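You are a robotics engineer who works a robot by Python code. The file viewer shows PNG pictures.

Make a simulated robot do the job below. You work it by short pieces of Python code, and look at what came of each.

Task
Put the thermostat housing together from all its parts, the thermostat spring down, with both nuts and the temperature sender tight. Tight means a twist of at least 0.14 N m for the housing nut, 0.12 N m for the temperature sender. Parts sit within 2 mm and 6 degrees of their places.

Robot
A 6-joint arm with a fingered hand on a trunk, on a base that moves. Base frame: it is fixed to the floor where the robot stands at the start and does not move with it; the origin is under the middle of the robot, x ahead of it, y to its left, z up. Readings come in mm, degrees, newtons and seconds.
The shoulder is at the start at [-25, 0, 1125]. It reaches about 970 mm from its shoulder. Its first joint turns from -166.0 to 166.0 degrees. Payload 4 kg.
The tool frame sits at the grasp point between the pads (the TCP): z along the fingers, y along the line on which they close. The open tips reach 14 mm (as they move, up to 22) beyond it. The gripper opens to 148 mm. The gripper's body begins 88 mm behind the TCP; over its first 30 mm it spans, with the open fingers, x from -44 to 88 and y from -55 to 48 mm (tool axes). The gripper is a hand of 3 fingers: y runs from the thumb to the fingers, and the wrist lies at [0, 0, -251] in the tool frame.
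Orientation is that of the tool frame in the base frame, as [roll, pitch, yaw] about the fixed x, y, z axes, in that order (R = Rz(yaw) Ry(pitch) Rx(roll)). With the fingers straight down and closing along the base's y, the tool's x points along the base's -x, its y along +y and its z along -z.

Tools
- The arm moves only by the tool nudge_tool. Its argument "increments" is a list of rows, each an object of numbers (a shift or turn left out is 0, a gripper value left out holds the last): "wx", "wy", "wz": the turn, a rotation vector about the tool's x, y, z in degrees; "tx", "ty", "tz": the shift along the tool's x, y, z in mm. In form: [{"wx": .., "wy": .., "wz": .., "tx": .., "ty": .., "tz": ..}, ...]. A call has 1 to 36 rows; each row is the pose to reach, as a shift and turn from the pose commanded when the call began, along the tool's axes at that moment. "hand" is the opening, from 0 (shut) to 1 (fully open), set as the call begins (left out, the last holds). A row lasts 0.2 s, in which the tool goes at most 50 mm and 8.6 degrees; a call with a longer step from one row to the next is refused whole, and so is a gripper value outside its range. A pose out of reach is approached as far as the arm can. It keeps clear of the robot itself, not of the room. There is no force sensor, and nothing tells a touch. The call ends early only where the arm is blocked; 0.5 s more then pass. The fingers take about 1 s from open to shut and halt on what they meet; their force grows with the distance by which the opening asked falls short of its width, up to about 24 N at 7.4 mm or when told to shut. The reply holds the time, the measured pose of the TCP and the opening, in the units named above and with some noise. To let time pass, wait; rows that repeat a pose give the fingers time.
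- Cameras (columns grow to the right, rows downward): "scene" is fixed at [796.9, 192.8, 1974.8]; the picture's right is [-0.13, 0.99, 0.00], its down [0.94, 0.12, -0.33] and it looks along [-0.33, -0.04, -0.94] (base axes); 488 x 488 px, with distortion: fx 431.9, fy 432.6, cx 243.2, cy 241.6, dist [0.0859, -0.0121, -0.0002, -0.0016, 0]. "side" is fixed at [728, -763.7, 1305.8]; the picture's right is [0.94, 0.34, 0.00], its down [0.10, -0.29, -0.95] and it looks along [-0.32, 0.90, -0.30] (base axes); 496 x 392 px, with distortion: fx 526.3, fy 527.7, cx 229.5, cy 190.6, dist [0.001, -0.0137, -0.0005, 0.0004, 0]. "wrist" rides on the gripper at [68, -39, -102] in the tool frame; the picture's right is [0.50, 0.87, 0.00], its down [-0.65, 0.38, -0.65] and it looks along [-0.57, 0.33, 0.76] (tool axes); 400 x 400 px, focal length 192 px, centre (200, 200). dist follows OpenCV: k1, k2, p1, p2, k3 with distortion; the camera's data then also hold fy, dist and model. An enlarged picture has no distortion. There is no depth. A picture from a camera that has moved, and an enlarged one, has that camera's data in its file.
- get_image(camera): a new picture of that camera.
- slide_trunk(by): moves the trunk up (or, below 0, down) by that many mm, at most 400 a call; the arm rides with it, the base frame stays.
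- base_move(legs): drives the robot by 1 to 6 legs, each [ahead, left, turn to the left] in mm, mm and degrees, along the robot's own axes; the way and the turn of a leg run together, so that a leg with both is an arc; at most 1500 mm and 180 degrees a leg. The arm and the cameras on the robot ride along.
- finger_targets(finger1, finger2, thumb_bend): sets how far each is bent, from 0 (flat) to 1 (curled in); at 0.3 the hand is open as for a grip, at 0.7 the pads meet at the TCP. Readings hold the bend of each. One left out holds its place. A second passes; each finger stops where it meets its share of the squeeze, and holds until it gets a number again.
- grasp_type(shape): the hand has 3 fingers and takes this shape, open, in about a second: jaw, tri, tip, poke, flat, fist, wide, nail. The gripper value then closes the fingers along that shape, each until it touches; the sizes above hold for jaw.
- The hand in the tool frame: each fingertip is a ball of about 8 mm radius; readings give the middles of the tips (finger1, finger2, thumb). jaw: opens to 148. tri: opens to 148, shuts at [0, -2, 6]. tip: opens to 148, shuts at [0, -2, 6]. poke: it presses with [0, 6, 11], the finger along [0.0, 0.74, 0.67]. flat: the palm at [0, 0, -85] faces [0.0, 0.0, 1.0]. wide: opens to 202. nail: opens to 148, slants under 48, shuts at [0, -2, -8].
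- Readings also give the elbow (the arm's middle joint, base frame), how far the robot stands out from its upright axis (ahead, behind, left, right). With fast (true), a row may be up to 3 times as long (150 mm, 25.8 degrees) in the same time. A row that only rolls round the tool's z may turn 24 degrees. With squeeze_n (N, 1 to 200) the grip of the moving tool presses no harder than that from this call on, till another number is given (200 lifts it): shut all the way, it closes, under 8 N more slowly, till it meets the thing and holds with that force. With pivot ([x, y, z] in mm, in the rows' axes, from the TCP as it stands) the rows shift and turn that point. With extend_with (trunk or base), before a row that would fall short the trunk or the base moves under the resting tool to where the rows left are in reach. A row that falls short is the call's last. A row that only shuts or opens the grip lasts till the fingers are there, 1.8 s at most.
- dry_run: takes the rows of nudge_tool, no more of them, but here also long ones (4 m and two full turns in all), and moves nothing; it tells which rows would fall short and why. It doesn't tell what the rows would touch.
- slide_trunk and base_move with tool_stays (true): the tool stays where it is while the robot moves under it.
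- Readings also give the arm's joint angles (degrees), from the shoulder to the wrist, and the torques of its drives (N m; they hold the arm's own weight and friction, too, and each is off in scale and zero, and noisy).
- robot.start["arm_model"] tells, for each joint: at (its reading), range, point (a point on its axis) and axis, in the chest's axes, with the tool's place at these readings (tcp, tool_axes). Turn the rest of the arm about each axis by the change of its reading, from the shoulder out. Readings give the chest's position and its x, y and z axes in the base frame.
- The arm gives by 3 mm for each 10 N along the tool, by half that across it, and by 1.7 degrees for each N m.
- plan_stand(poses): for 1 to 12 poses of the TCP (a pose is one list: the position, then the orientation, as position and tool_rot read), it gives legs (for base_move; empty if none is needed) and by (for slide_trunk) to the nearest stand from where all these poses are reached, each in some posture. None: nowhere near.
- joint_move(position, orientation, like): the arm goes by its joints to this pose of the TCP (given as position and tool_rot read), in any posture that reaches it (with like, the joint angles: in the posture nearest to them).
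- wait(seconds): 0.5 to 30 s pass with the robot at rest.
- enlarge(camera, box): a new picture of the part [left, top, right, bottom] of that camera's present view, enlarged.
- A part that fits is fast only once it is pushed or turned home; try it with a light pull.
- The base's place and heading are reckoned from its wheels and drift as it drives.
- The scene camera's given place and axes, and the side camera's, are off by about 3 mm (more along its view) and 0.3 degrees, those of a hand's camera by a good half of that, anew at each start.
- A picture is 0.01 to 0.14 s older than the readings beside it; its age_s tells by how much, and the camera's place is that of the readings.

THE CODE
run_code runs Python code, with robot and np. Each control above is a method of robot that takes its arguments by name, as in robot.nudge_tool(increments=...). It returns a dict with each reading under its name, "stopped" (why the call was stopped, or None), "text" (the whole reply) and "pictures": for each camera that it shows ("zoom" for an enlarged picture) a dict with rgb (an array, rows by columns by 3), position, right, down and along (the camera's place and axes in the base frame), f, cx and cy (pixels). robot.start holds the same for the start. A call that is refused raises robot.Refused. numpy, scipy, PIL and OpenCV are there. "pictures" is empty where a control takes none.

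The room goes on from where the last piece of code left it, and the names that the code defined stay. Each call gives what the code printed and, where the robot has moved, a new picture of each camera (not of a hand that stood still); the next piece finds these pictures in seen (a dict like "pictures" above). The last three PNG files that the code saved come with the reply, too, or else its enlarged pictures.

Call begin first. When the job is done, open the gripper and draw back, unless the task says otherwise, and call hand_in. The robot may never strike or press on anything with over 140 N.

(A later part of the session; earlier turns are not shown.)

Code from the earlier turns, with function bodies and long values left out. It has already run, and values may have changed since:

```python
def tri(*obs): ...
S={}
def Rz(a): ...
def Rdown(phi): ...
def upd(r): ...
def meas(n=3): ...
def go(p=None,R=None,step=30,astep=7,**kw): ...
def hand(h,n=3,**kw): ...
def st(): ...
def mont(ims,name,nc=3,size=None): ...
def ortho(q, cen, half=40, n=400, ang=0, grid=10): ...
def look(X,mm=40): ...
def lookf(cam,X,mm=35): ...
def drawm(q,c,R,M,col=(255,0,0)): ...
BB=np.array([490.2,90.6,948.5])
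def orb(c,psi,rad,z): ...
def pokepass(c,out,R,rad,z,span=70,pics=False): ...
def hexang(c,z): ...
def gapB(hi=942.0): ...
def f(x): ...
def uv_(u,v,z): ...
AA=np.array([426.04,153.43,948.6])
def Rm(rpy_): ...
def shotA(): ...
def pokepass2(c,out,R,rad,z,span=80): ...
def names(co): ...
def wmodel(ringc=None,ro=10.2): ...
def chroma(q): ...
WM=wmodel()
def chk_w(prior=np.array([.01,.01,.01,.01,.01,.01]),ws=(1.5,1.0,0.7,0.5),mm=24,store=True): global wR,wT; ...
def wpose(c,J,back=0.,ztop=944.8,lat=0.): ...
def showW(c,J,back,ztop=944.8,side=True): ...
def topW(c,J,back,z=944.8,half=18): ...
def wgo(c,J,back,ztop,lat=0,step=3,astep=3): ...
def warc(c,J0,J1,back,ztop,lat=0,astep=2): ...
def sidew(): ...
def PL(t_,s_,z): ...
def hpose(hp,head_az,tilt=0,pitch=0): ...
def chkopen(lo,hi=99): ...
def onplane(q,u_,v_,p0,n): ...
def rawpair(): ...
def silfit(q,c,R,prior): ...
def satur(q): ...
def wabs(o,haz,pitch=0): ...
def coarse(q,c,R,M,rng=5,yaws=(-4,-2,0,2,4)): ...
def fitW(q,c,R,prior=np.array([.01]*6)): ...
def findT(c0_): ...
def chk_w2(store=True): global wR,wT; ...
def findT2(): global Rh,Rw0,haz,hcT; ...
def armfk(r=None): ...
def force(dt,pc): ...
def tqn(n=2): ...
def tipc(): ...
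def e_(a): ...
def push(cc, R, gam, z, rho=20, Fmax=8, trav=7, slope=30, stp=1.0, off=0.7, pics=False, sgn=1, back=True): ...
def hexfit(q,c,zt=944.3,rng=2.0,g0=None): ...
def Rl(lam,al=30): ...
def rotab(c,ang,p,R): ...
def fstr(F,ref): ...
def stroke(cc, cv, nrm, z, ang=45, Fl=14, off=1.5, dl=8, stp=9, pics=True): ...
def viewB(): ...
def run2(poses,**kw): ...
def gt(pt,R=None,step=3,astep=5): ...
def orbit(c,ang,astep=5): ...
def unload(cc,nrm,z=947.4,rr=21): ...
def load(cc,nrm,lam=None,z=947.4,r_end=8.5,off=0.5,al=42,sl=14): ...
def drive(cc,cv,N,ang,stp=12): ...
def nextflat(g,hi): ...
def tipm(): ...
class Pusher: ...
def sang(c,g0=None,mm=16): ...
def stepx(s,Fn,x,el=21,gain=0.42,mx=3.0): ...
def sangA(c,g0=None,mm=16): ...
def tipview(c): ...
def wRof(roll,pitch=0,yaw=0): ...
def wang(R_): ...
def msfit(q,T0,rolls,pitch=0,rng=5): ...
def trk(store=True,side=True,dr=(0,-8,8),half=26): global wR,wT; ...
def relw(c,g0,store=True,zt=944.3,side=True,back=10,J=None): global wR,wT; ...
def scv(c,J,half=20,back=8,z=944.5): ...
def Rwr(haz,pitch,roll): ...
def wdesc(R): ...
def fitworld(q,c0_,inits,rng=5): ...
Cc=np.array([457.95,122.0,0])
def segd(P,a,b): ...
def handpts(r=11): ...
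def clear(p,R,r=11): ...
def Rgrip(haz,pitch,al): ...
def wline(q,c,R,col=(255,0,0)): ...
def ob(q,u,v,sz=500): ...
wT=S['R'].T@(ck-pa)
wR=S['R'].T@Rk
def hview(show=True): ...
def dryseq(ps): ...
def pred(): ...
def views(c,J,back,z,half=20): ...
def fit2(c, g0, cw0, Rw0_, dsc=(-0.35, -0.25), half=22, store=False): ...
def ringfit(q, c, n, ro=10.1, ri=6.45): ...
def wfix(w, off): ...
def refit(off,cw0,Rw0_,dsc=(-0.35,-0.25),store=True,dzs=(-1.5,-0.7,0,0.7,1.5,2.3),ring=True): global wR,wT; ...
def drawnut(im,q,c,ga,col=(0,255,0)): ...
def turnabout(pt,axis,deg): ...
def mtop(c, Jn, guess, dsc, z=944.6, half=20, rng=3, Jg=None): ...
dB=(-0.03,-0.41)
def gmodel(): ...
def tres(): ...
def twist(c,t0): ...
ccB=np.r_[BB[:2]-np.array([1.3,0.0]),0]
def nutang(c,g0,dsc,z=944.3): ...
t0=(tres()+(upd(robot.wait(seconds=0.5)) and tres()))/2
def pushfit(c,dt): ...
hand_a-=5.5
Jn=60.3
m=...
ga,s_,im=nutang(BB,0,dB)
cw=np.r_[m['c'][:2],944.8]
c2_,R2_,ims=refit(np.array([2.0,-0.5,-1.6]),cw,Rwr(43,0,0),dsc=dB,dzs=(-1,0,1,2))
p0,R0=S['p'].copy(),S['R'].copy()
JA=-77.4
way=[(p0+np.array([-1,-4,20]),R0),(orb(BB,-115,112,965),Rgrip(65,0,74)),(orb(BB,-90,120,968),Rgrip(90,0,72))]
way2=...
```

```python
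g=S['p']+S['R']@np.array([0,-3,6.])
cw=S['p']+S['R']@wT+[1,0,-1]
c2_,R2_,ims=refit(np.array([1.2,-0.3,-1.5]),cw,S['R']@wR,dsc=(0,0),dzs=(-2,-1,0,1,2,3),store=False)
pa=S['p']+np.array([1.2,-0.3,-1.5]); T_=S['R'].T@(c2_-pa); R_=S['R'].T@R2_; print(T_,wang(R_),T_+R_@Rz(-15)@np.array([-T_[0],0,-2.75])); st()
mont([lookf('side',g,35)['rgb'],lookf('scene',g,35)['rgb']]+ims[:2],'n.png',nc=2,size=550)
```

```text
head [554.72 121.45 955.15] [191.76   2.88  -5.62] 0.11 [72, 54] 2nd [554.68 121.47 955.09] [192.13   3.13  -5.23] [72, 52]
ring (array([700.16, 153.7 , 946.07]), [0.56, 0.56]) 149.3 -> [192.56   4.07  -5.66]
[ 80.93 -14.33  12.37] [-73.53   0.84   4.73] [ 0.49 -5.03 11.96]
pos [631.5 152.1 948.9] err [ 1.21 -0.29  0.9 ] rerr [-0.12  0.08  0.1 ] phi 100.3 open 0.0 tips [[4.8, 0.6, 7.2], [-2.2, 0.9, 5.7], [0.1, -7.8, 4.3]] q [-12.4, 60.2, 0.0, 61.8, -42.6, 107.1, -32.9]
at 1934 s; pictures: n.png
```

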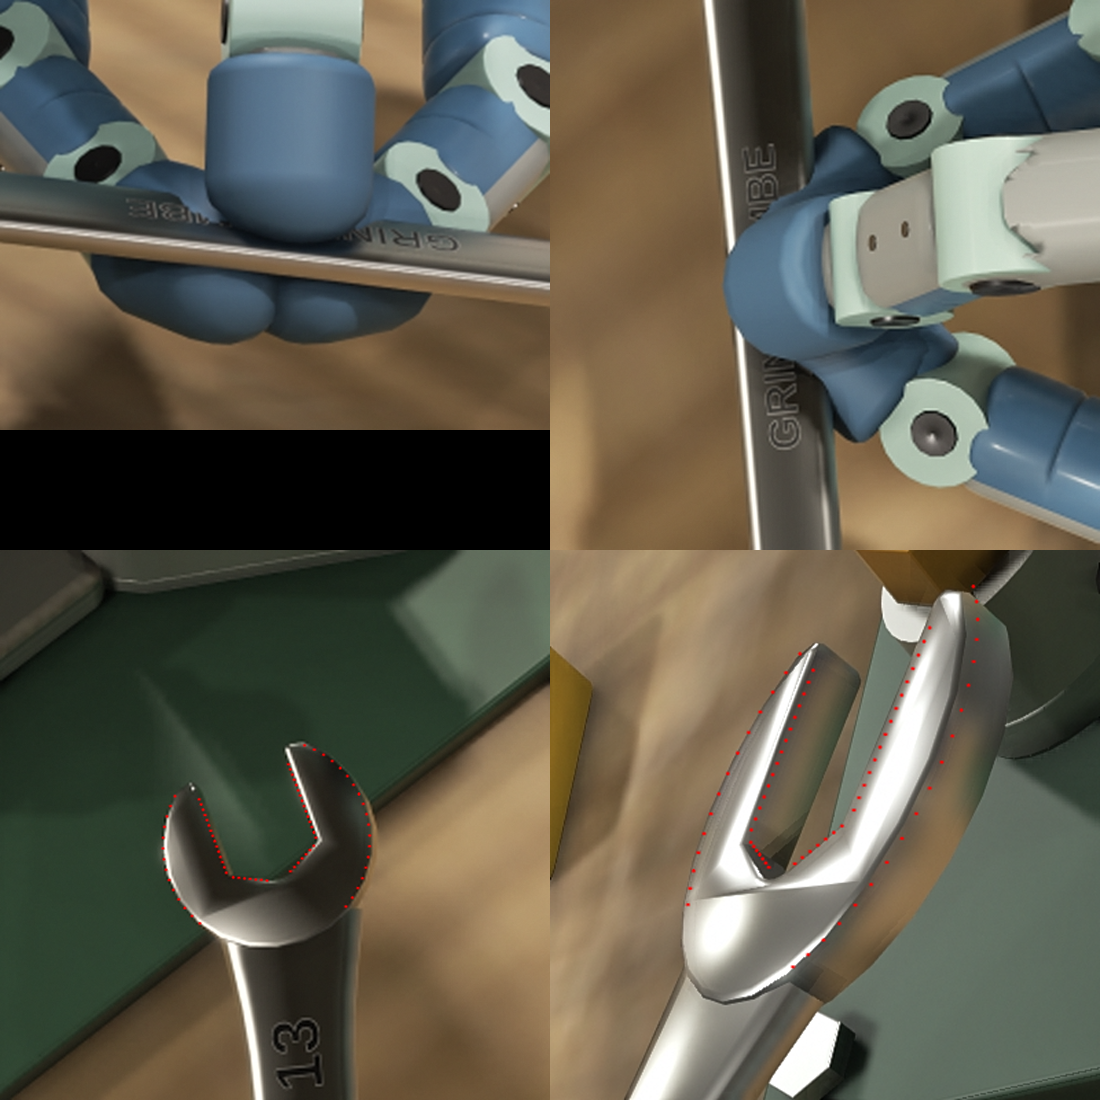

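```python
wT,wR=T_,R_; OFFW=np.array([0.5,1.0,-1.5])
for p,R in way2[:3]: go(p,R,step=20,astep=7)
wgo(AA,JA,28,955,step=15,astep=6); wgo(AA,JA,19,949.5,step=5)
ims=hview(); st()
dA=(-0.4+-0.1+0.0,0.25)
cw,Rw=pred(); c2_,R2_,ims2=refit(OFFW,cw,Rw,dsc=(0,0),store=False,dzs=(-2,-1,0,1,2,3))
q,im=scv(AA,JA,20,9,944.5); print(nutang(AA,42,(-0.85,-0.15))[:2])
mont([im]+ims2[:2]+ims,'n.png',nc=3,size=600)
```

```text
t 1941 0.0 [[4.8, 0.6, 7.2], [-2.0, 0.5, 5.1], [0.1, -7.8, 4.3]]
pos [413.5 254.5 945.2] err [ 2.18 -1.87 -1.67] rerr [ 0.01  0.09 -0.34] phi 161.0 open 0.0 tips [[4.8, 0.6, 7.2], [-2.0, 0.5, 5.1], [0.1, -7.8, 4.3]] q [-52.4, 44.8, 0.0, 114.8, -77.7, 82.4, -10.1]
head [420.86 172.79 950.38] [266.29   0.36  -1.31] 0.07 [62, 32] 2nd [420.99 172.77 950.77] [267.18   2.16  -0.62] [62, 26]
ring (array([428.57, 322.3 , 950.8 ]), [0.64, 0.64]) 149.7 -> [267.06   0.42  -1.31]
(np.float64(42.25), np.float64(448.80275014737686))
at 1941 s; pictures: scene, wrist, side, n.png
```

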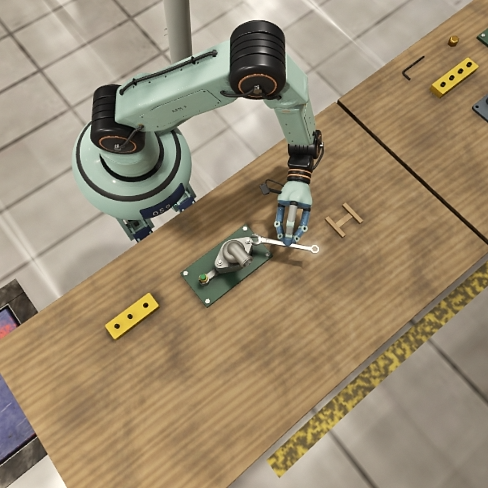

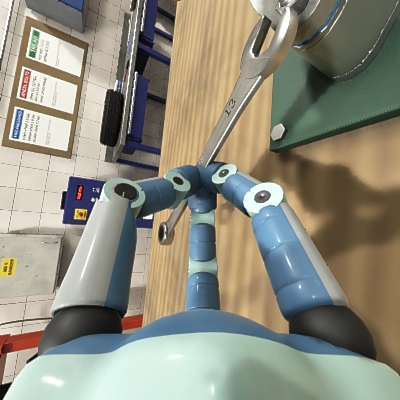

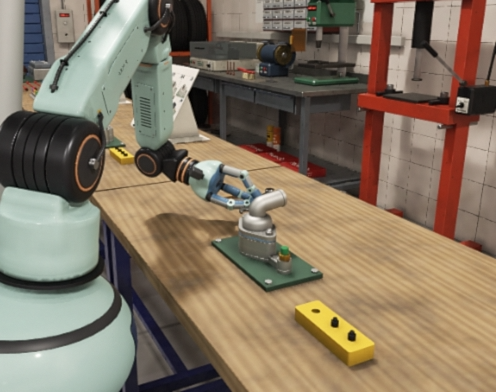

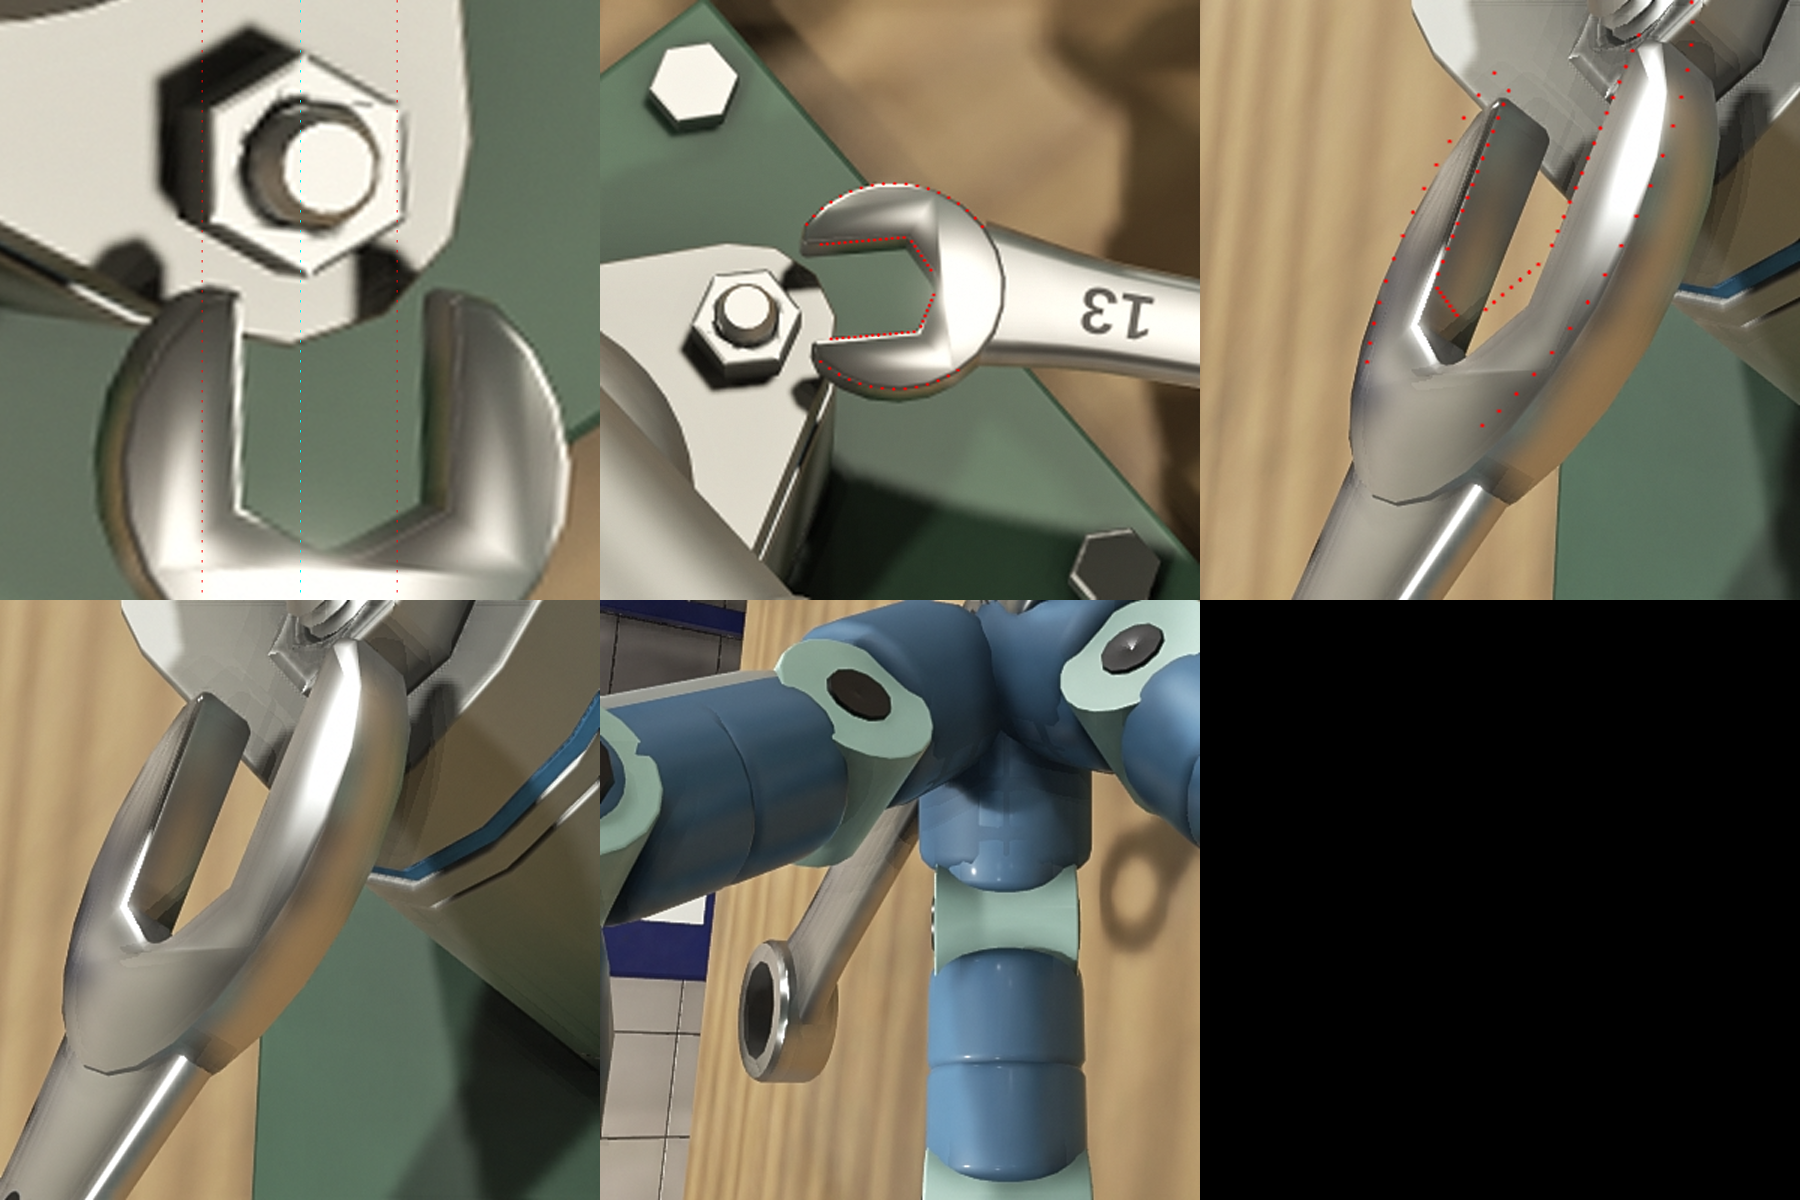

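```python
JA=-77.7
qn=lookf('scene',np.r_[AA[:2],944.3],16); ga,d,s_,_=hexfit(qn,np.r_[AA[:2],0.],rng=1.5,g0=42); print(ga,d); dA=tuple(d)
go(S['p']+[0,0,-4.4]+2.5*e_(JA)+0.6*e_(JA+90),S['R'],step=2)
m=mtop(AA,JA,AA-19*e_(JA),dA)
q,im=scv(AA,JA,20,7,944.5)
mont([im,m['im']]+hview()[:1],'n.png',nc=3,size=600); st()
```

```text
43.0 [-0.83 -0.17]
t 1941.5 back 14.49 nut-left 1.32 tip-left -1.18 dJ -1.7 n 61 e 0.07 open 0.0
t 1942 0.0 [[4.8, 0.6, 7.2], [-2.0, 0.5, 5.1], [0.1, -7.8, 4.3]]
pos [414.3 252.2 942.8] err [ 1.86 -1.86  0.33] rerr [ 0.01  0.09 -0.34] phi 161.0 open 0.0 tips [[4.8, 0.6, 7.2], [-2.0, 0.5, 5.1], [0.1, -7.8, 4.3]] q [-52.4, 45.4, 0.0, 115.0, -77.9, 82.2, -9.3]
at 1942 s; pictures: scene, wrist, side, n.png
```

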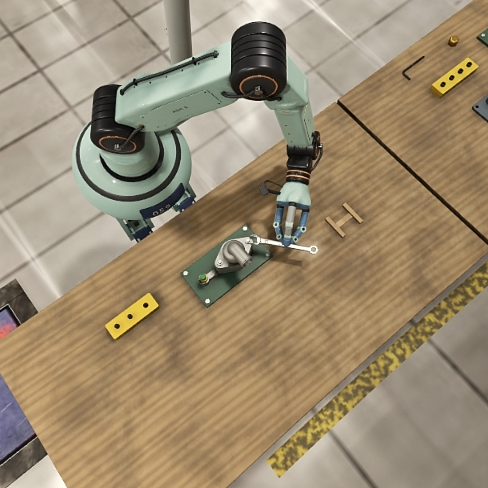

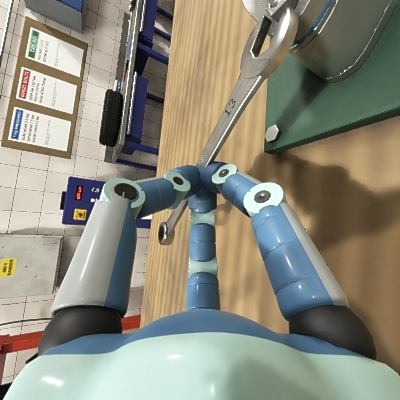

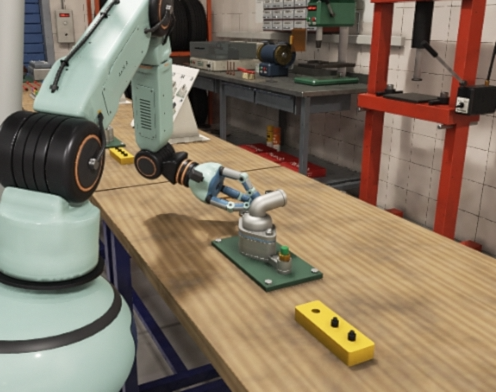

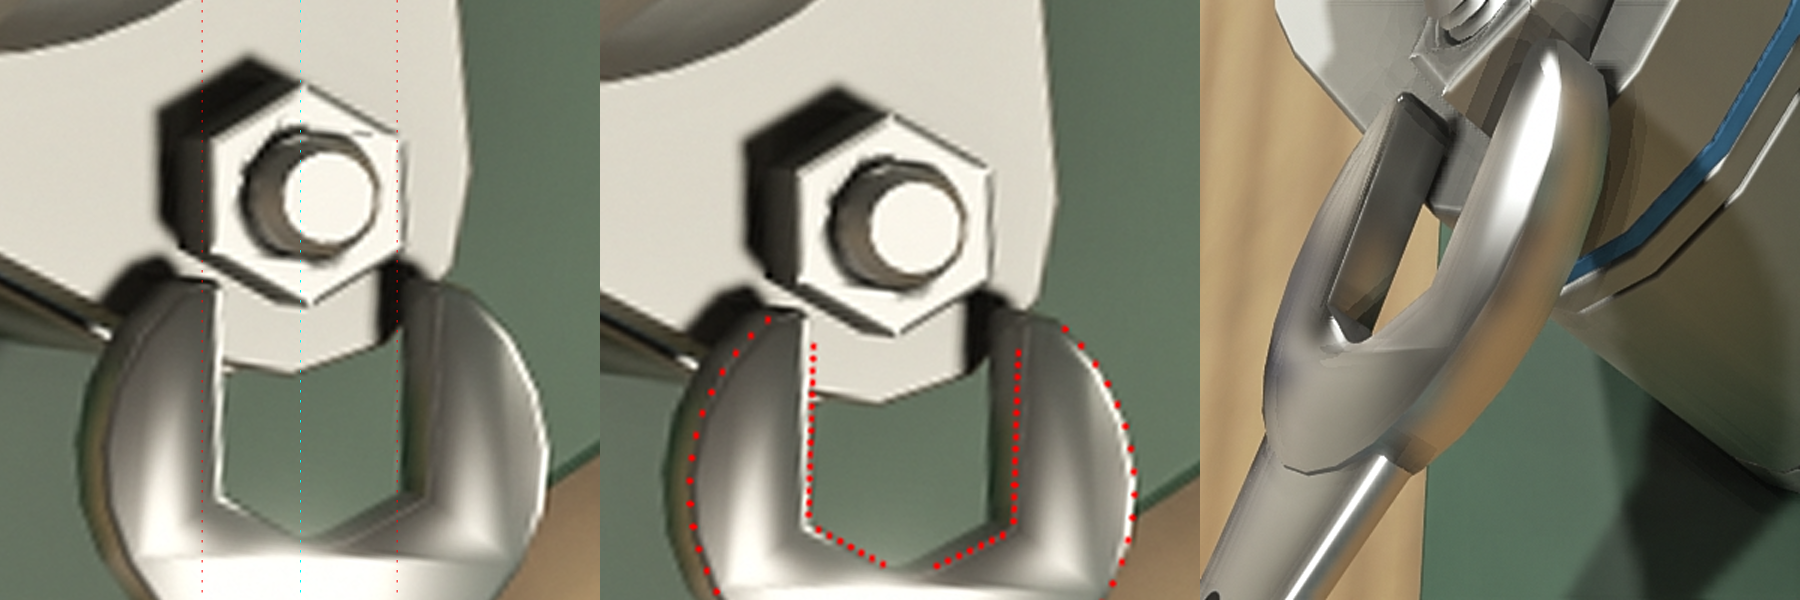

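```python
JA=-77.2
hc_=S['p']+S['R']@wT+10*e_(JA)
p,R=turnabout(hc_,[0,0,1],1.5)
go(p+0.9*e_(JA+90)+0.3*e_(JA),R,step=1.5)
m=mtop(AA,JA,m['c'],dA); ims=[m['im']]
for it in range(3):
    if abs(m['tiplat']+0.05)<0.35: break
    go(S['p']+0.6*m['tiplat']*e_(JA-90),S['R'],step=1.5)
    m=mtop(AA,JA,m['c'],dA); ims.append(m['im'])
q,im=scv(AA,JA,20,7,944.5)
mont(ims[-2:]+[im],'n.png',nc=3,size=600)
```

```text
t 1942.2 back 14.62 nut-left -0.81 tip-left 0.82 dJ -0.1 n 66 e 0.07 open 0.0
t 1942.6 back 14.88 nut-left -0.00 tip-left 0.02 dJ -0.2 n 60 e 0.06 open 0.0
at 1943 s; pictures: scene, wrist, side, n.png
```

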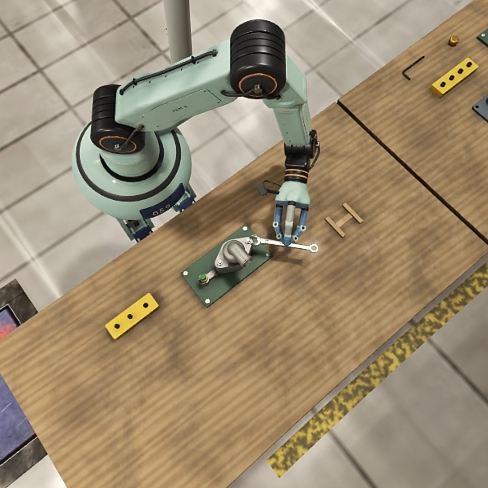

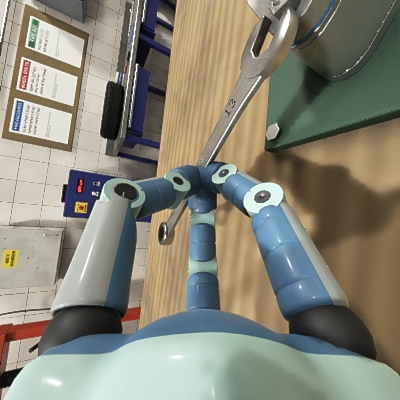

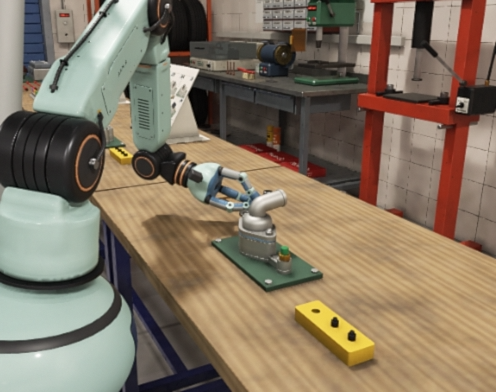

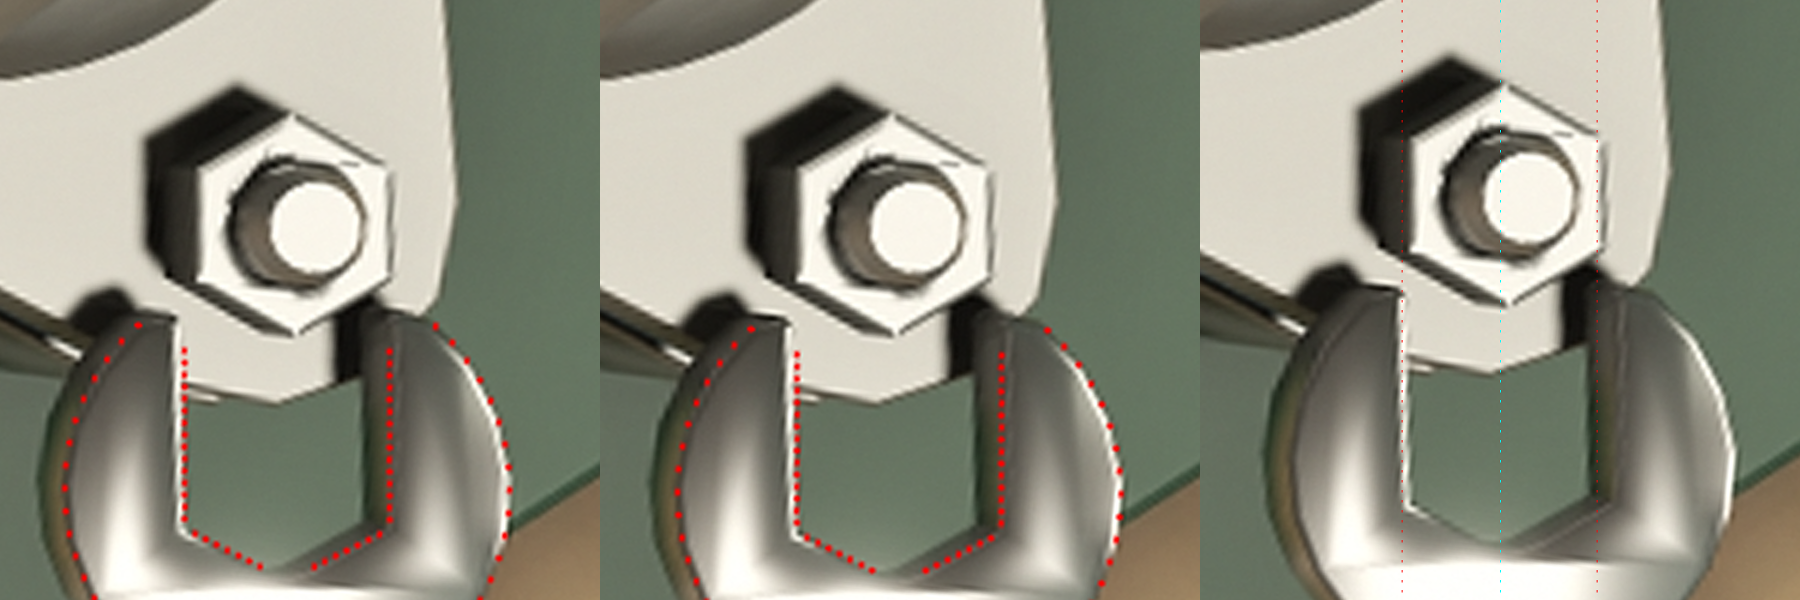

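```python
ims=[]; t0=tres()
for d in (1.8,2.2,4,5.3):
    b0=m['back']
    go(S['p']+d*e_(JA)+0.4*np.clip(m['tiplat'],-1,1)*e_(JA-90)*(b0>12),S['R'],step=1.5)
    m=mtop(AA,JA,m['c']+0.7*d*e_(JA),dA); ims.append(m['im']); print(pushfit(AA,tres()-t0)[0])
    if b0-m['back']<0.5*d: print('not following'); break
mont(ims+hview(),'n.png',nc=3,size=500)
```

```text
t 1943.5 back 9.10 nut-left 0.21 tip-left -0.20 dJ 1.4 n 8 e 0.10 open 0.0
[ 0.55  0.19 -1.01]
t 1944.4 back 6.11 nut-left 3.24 tip-left -2.89 dJ 5.6 n 12 e 0.06 open 0.0
[ 0.77  0.42 -1.17]
t 1945.2 back 5.93 nut-left 4.14 tip-left -4.43 dJ -5.0 n 14 e 0.12 open 0.0
[ 0.49  0.44 -1.04]
not following
t 1945 0.0 [[4.8, -1.0, 7.8], [-2.0, 0.5, 5.1], [-0.2, -7.1, 3.9]]
at 1945 s; pictures: scene, wrist, side, n.png
```

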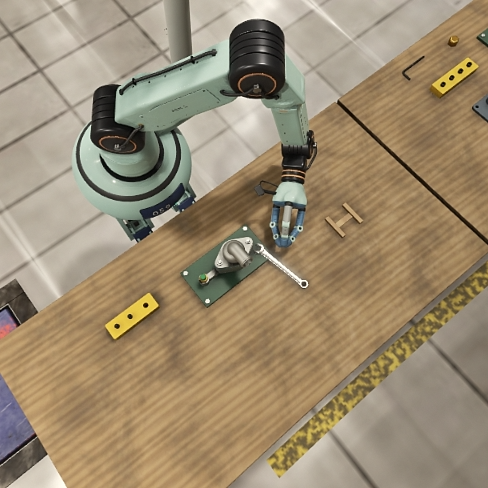

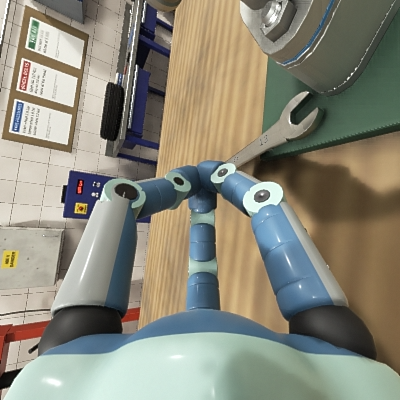

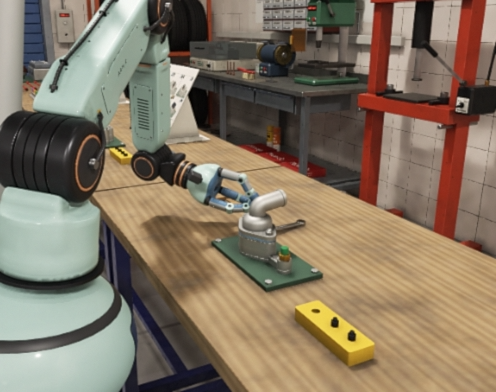

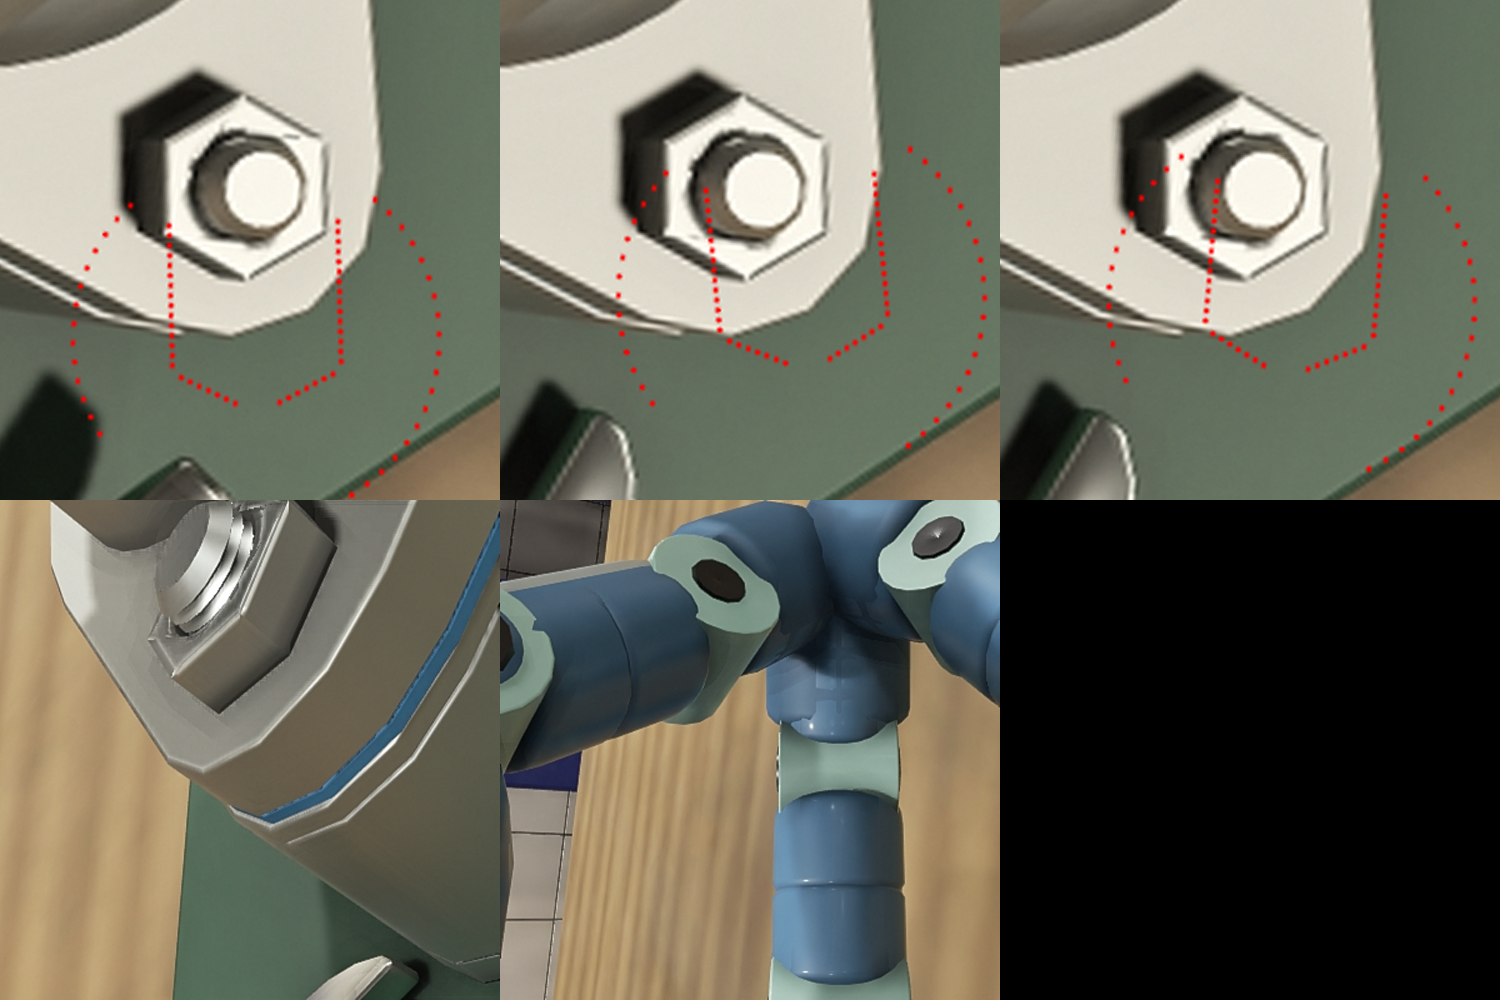

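```python
go(S['p']+[-10,25,40],S['R'],step=10)
go([440,300,1010],Rgrip(262,0,35),step=12,astep=6)
qc=lookf('scene',np.array([495,250,885.]),110)
go([500,270,1020],Rdown(145),step=12,astep=6); S['phi']=145
upd(robot.grasp_type(shape='nail')); hand(0.2,n=4,squeeze_n=5)
im=ortho(qc,np.array([495,250,888.]),100,800,90,10)
mont([im],'n.png',nc=1); st()
```

```text
pos [ 501.5  268.9 1020.1] err [ 1.5 -1.1  0.1] rerr [ 0.13 -0.34  0.1 ] phi 145.1 open 29.9 tips [[19.2, 12.1, -8.3], [-18.9, 10.5, -8.1], [-0.4, -23.1, -7.7]] q [-14.9, 20.0, 0.0, 98.1, -2.6, 54.3, -84.5]
at 1954 s; pictures: scene, wrist, side, n.png
```

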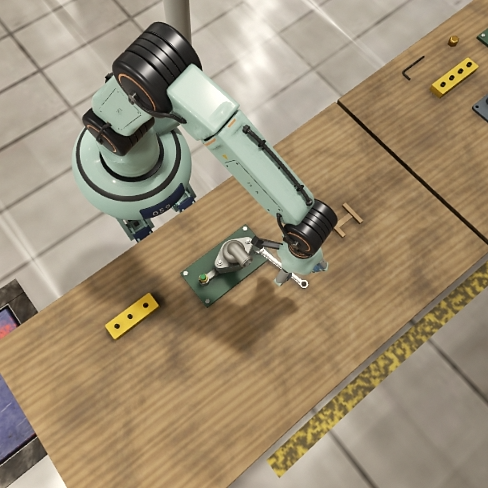

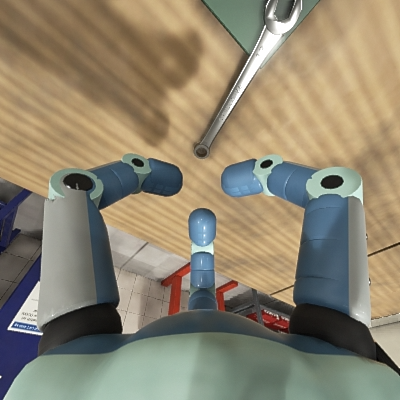

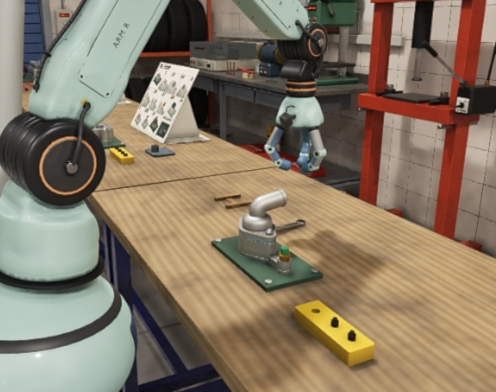

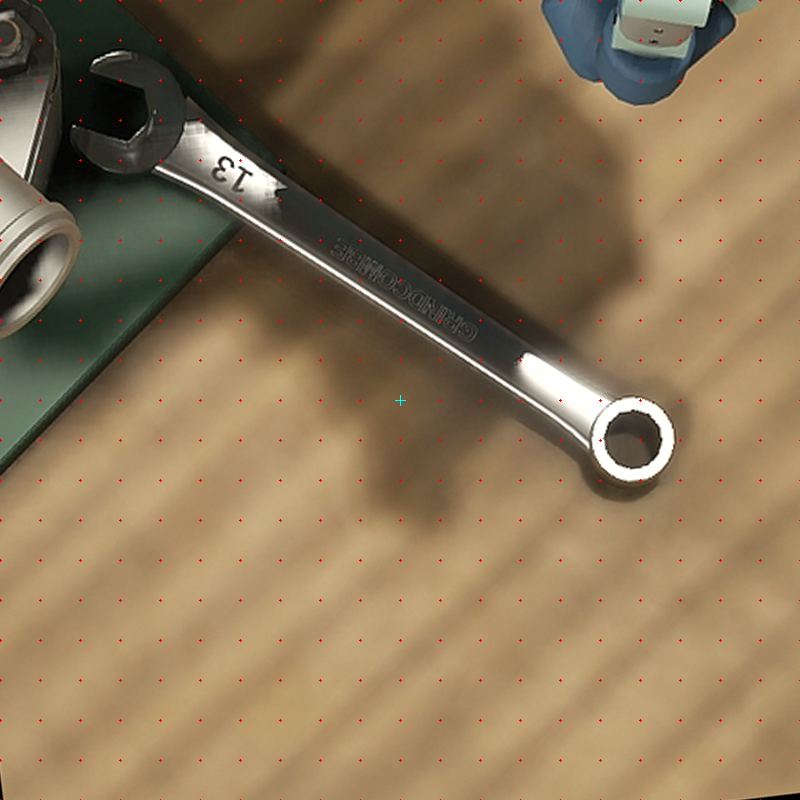

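```python
upd(robot.grasp_type(shape='jaw')); hand(30/148,n=4,squeeze_n=10)
c0_=np.array([427.6,181.9,900.6]); R0_=Rwr(238.6,5.8,0)
u=R0_@Rz(-15)[:,0]; hp=c0_-71*u-2.8*R0_[:,2]
Rg=Rgrip(238.6,3,25)
go(hp+[0,0,60]+25*e_(148.6),Rg,step=15,astep=5); print(clear(S['p'],S['R'],23))
go(hp+[0,0,24]+14*e_(148.6),Rg,step=10); print(clear(S['p'],S['R'],23))
pm,Rm_=meas(3); off=pm-S['p']; print(off)
w=wfix(look(c0_,24),off); o=fitworld(w,c0_,[Rwr(238.6,5.8,r_) for r_ in (-6,0,6)],rng=4)
for x in o: print(x[1],wdesc(x[2]),round(x[3],2),x[4])
ck,Rk=o[0][1],o[0][2]
r0=np.array([504.8,308.3,887.2]); w2=wfix(look(r0,26),off); uw,iw=ringfit(w2,r0,R0_[:,2],10.1,7.0); uq,iq=ringfit(qc,r0,R0_[:,2],10.1,7.0); rp=tri((qc,*uq),(w2,*uw)); print(rp)
d=ck-rp[0]; print(np.linalg.norm(d),np.degrees(np.arctan2(d[1],d[0]))%360,np.degrees(np.arcsin((d[2]+1.5)/np.linalg.norm(d))))
mont([drawm(w,ck,Rk,WM),iw,wline(wfix(look(hp,60),off),ck,Rk)],'n.png',nc=3,size=550)
```

```text
plate/f1 43 bench/f2 51 pipe/th 60 flange/f1 65
plate/f1 7 bench/f2 15 flange/f1 57 pipe/th 60
[ 1.69 -0.28 -0.64]
[426.81 182.57 896.11] [238.27   1.48  -2.02] 0.04 76
[426.81 182.56 896.08] [238.3    1.46  -1.78] 0.05 75
[426.81 182.56 896.09] [238.27   1.37  -1.81] 0.05 74
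(array([505.25, 307.92, 888.86]), [0.28, 0.28])
148.05403344285463 237.96125919179178 3.389048858148424
at 1963 s; pictures: scene, wrist, side, n.png
```

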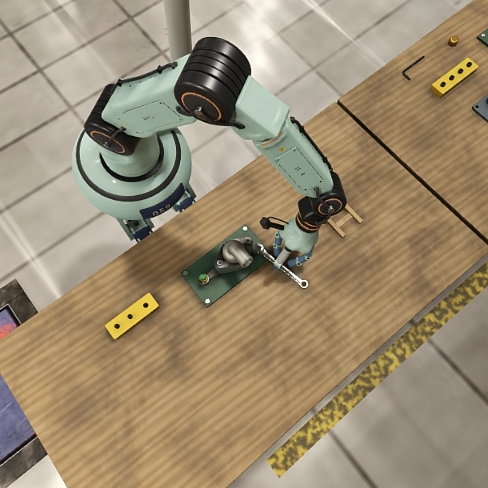

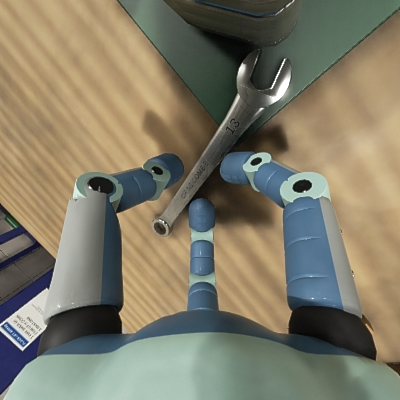

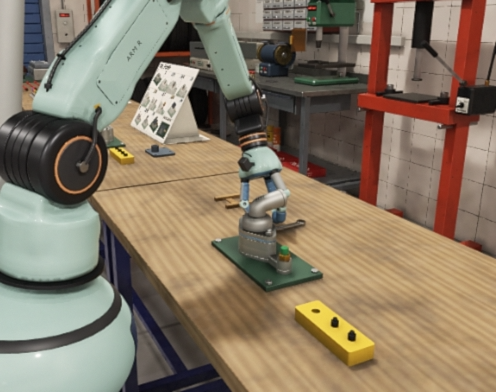

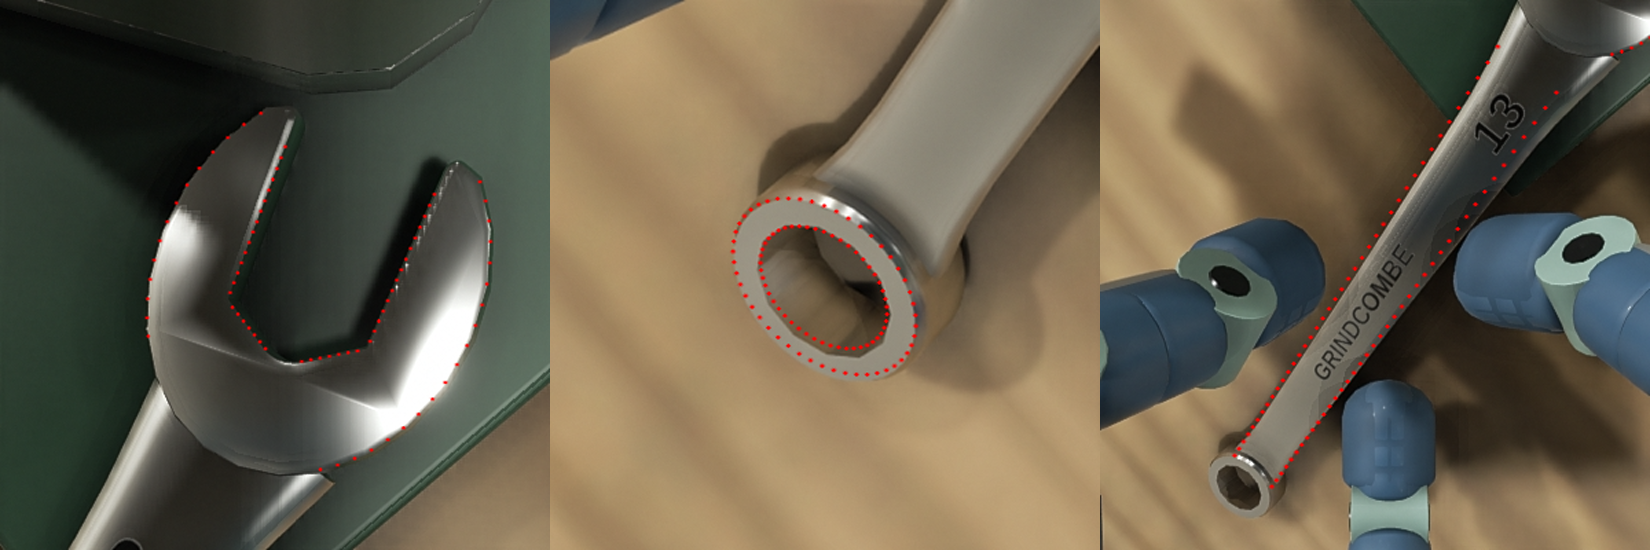

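```python
Rk=Rwr(238.1,3.3,0); ck=np.array([426.9,182.5,895.0]); u=Rk@Rz(-15)[:,0]; top=ck-71*u-0.85*Rk[:,2]; print(top)
Rg=Rgrip(238.1,3.3,0)
go(top+[0,0,35]+5*e_(148),Rg,step=8,astep=5)
upd(robot.grasp_type(shape='nail')); hand(0.2,n=4,squeeze_n=5)
pT=top+4.8*e_(148.1)-np.array([1.5,-0.3,-0.3])
go(pT+[0,0,4],Rg,step=8); pm,Rm_=meas(2); print('handle top in tool',Rm_.T@(top-pm))
q=look(ck,24); o=fitworld(q,ck,[Rk],rng=3); T_=q['aR'].T@(o[0][1]-q['ap']); R_=q['aR'].T@o[0][2]; print(T_,wang(R_),o[0][3:], T_+R_@Rz(-15)@np.array([-71,0,-0.85]))
mont([drawm(q,o[0][1],o[0][2],WM),look(top,45)['rgb']],'n.png',nc=2,size=500); st()
```

```text
[464.33 242.64 890.06]
handle top in tool [ 0.12 -6.12  3.61]
[71.4  -4.32  4.26] [-17.71   1.65  -1.53] (0.07252224059967868, 71) [ 0.42 -5.95  3.02]
pos [459.3 246.2 893.7] err [ 0.54  0.73 -0.66] rerr [ 0.12 -0.19 -0.09] phi 148.0 open 29.7 tips [[20.3, 12.9, -7.9], [-19.5, 11.2, -7.8], [0.1, -22.3, -6.9]] q [-17.1, 29.0, 0.0, 108.4, -3.5, 38.6, -83.7]
at 1971 s; pictures: scene, wrist, side, n.png
```

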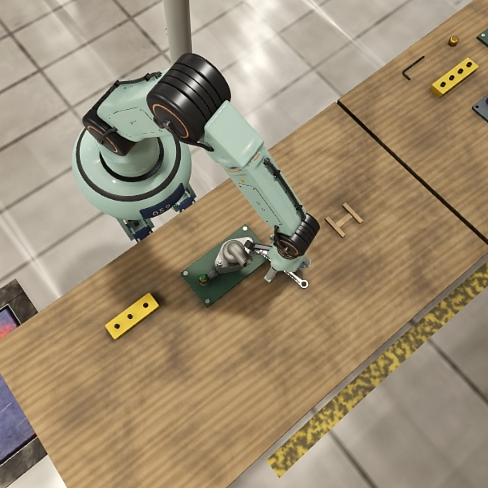

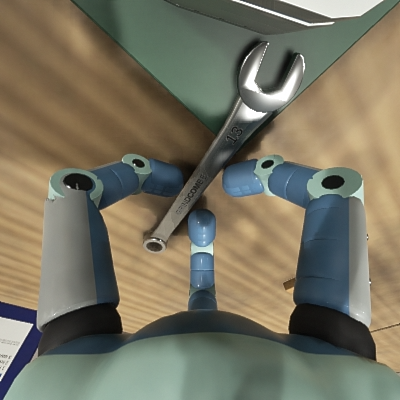

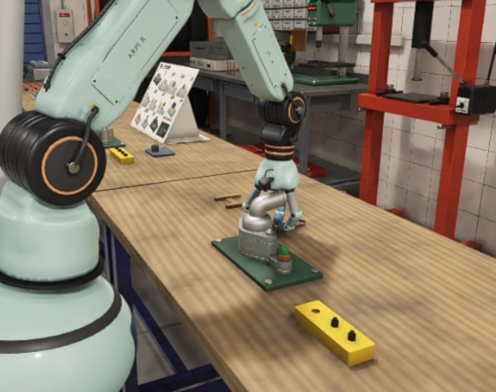

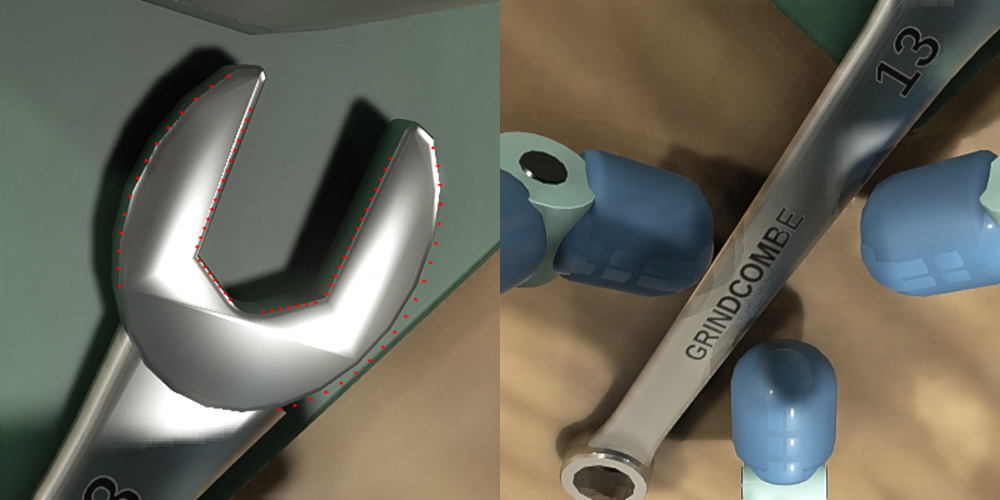

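```python
go(S['p']+7.2*Rg[:,2]-0.8*Rg[:,1],Rg,step=3)
hand(0,n=1,squeeze_n=5); st()
go(S['p']+[0,0,8]+4*e_(58),Rg,step=4); st()
wT=np.array([71.3,-8.0,-0.5]); wR=wRof(-3,0,1.5)
ims=trk(side=False,dr=(0,-8,8,16))
mont(ims+[look(S['pm'],45)['rgb']],'n.png',nc=2,size=500)
```

```text
pos [459.1 244.7 887.2] err [-0.12  0.    0.02] rerr [ 0.06 -0.28 -0.09] phi 148.0 open 13.8 tips [[10.6, 6.6, -6.6], [-10.0, 6.5, -8.1], [0.2, -19.6, -8.1]] q [-17.1, 29.6, 0.0, 108.8, -3.6, 37.6, -83.6]
pos [462.6 247.  895.3] err [ 1.26 -1.09  0.12] rerr [ 0.12 -0.19 -0.09] phi 148.0 open 8.3 tips [[6.7, 3.6, -8.3], [-7.0, 4.0, -8.1], [0.1, -18.9, -7.3]] q [-17.0, 29.1, 0.0, 107.9, -3.4, 38.9, -83.9]
t 1974 in hand [ 70.35 -10.62  -1.83] [-12.26   0.36   0.47] 0.03 76 | open 8.3 [[6.7, 3.6, -8.3], [-7.0, 4.0, -8.1], [0.1, -18.9, -7.3]]
at 1974 s; pictures: scene, wrist, side, n.png
```

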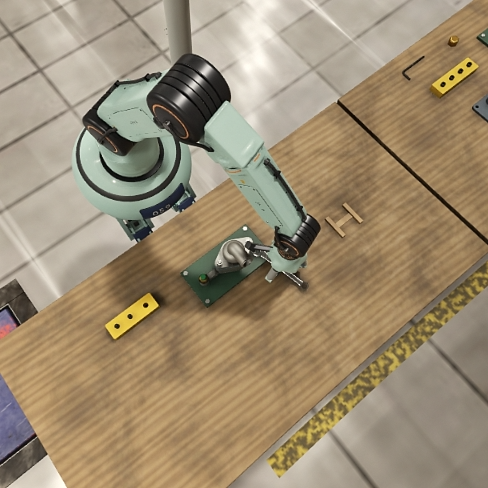

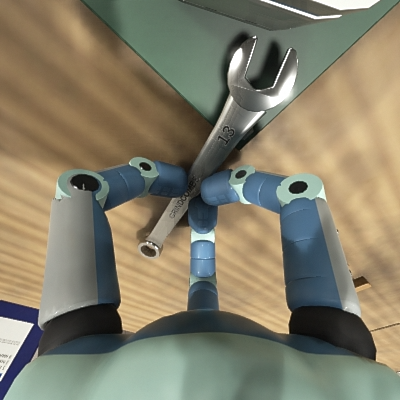

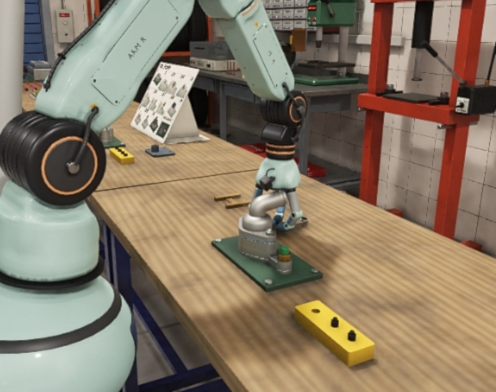

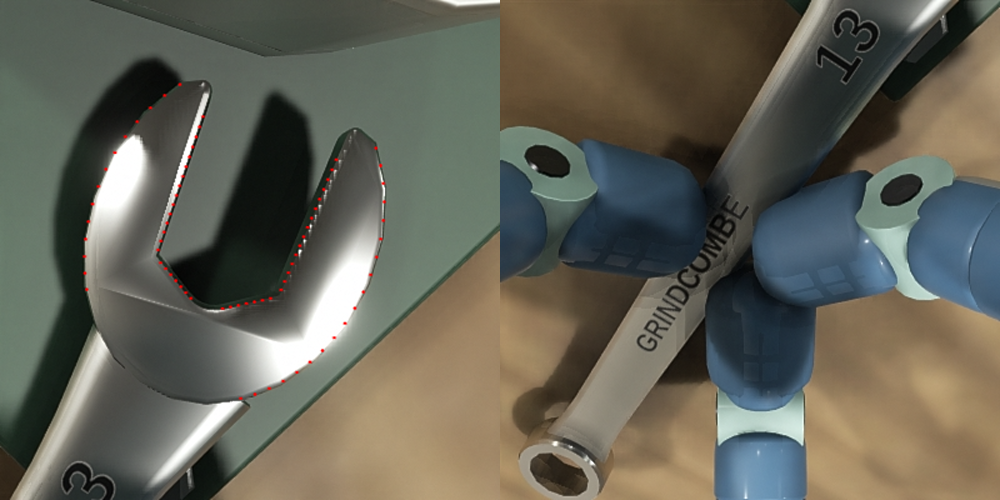

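```python
go(S['p']+45*e_(58)+[0,0,1],Rgrip(238,1,-5),step=15)
go([610,235,894],Rgrip(230,0,-8),step=25); go([700,110,896],Rgrip(226,0,-8),step=25); go([725,20,905],Rgrip(225,3,-10),step=25); chkopen(6.5)
ims=trk(side=False,dr=(0,-8,-16,8))
print(wT,wang(wR))
mont(ims+[lookf('side',S['pm'],110)['rgb']],'n.png',nc=2,size=500); st()
```

```text
t 1980 in hand [ 70.24 -10.51  -1.05] [-17.48   1.34  -0.04] 0.05 76 | open 8.2 [[6.7, 3.6, -8.3], [-7.0, 4.0, -8.1], [0.1, -18.9, -7.3]]
[ 70.24 -10.51  -1.05] [-17.48   1.34  -0.04]
pos [725.6  19.8 902. ] err [ 0.6 -0.2 -3. ] rerr [-0.  -0.  -0.1] phi 134.4 open 8.2 tips [[6.7, 3.6, -8.3], [-7.0, 4.0, -8.1], [0.1, -18.9, -7.3]] q [27.5, 36.8, 0.0, 92.1, 13.7, 52.5, -126.9]
at 1980 s; pictures: scene, wrist, side, n.png
```

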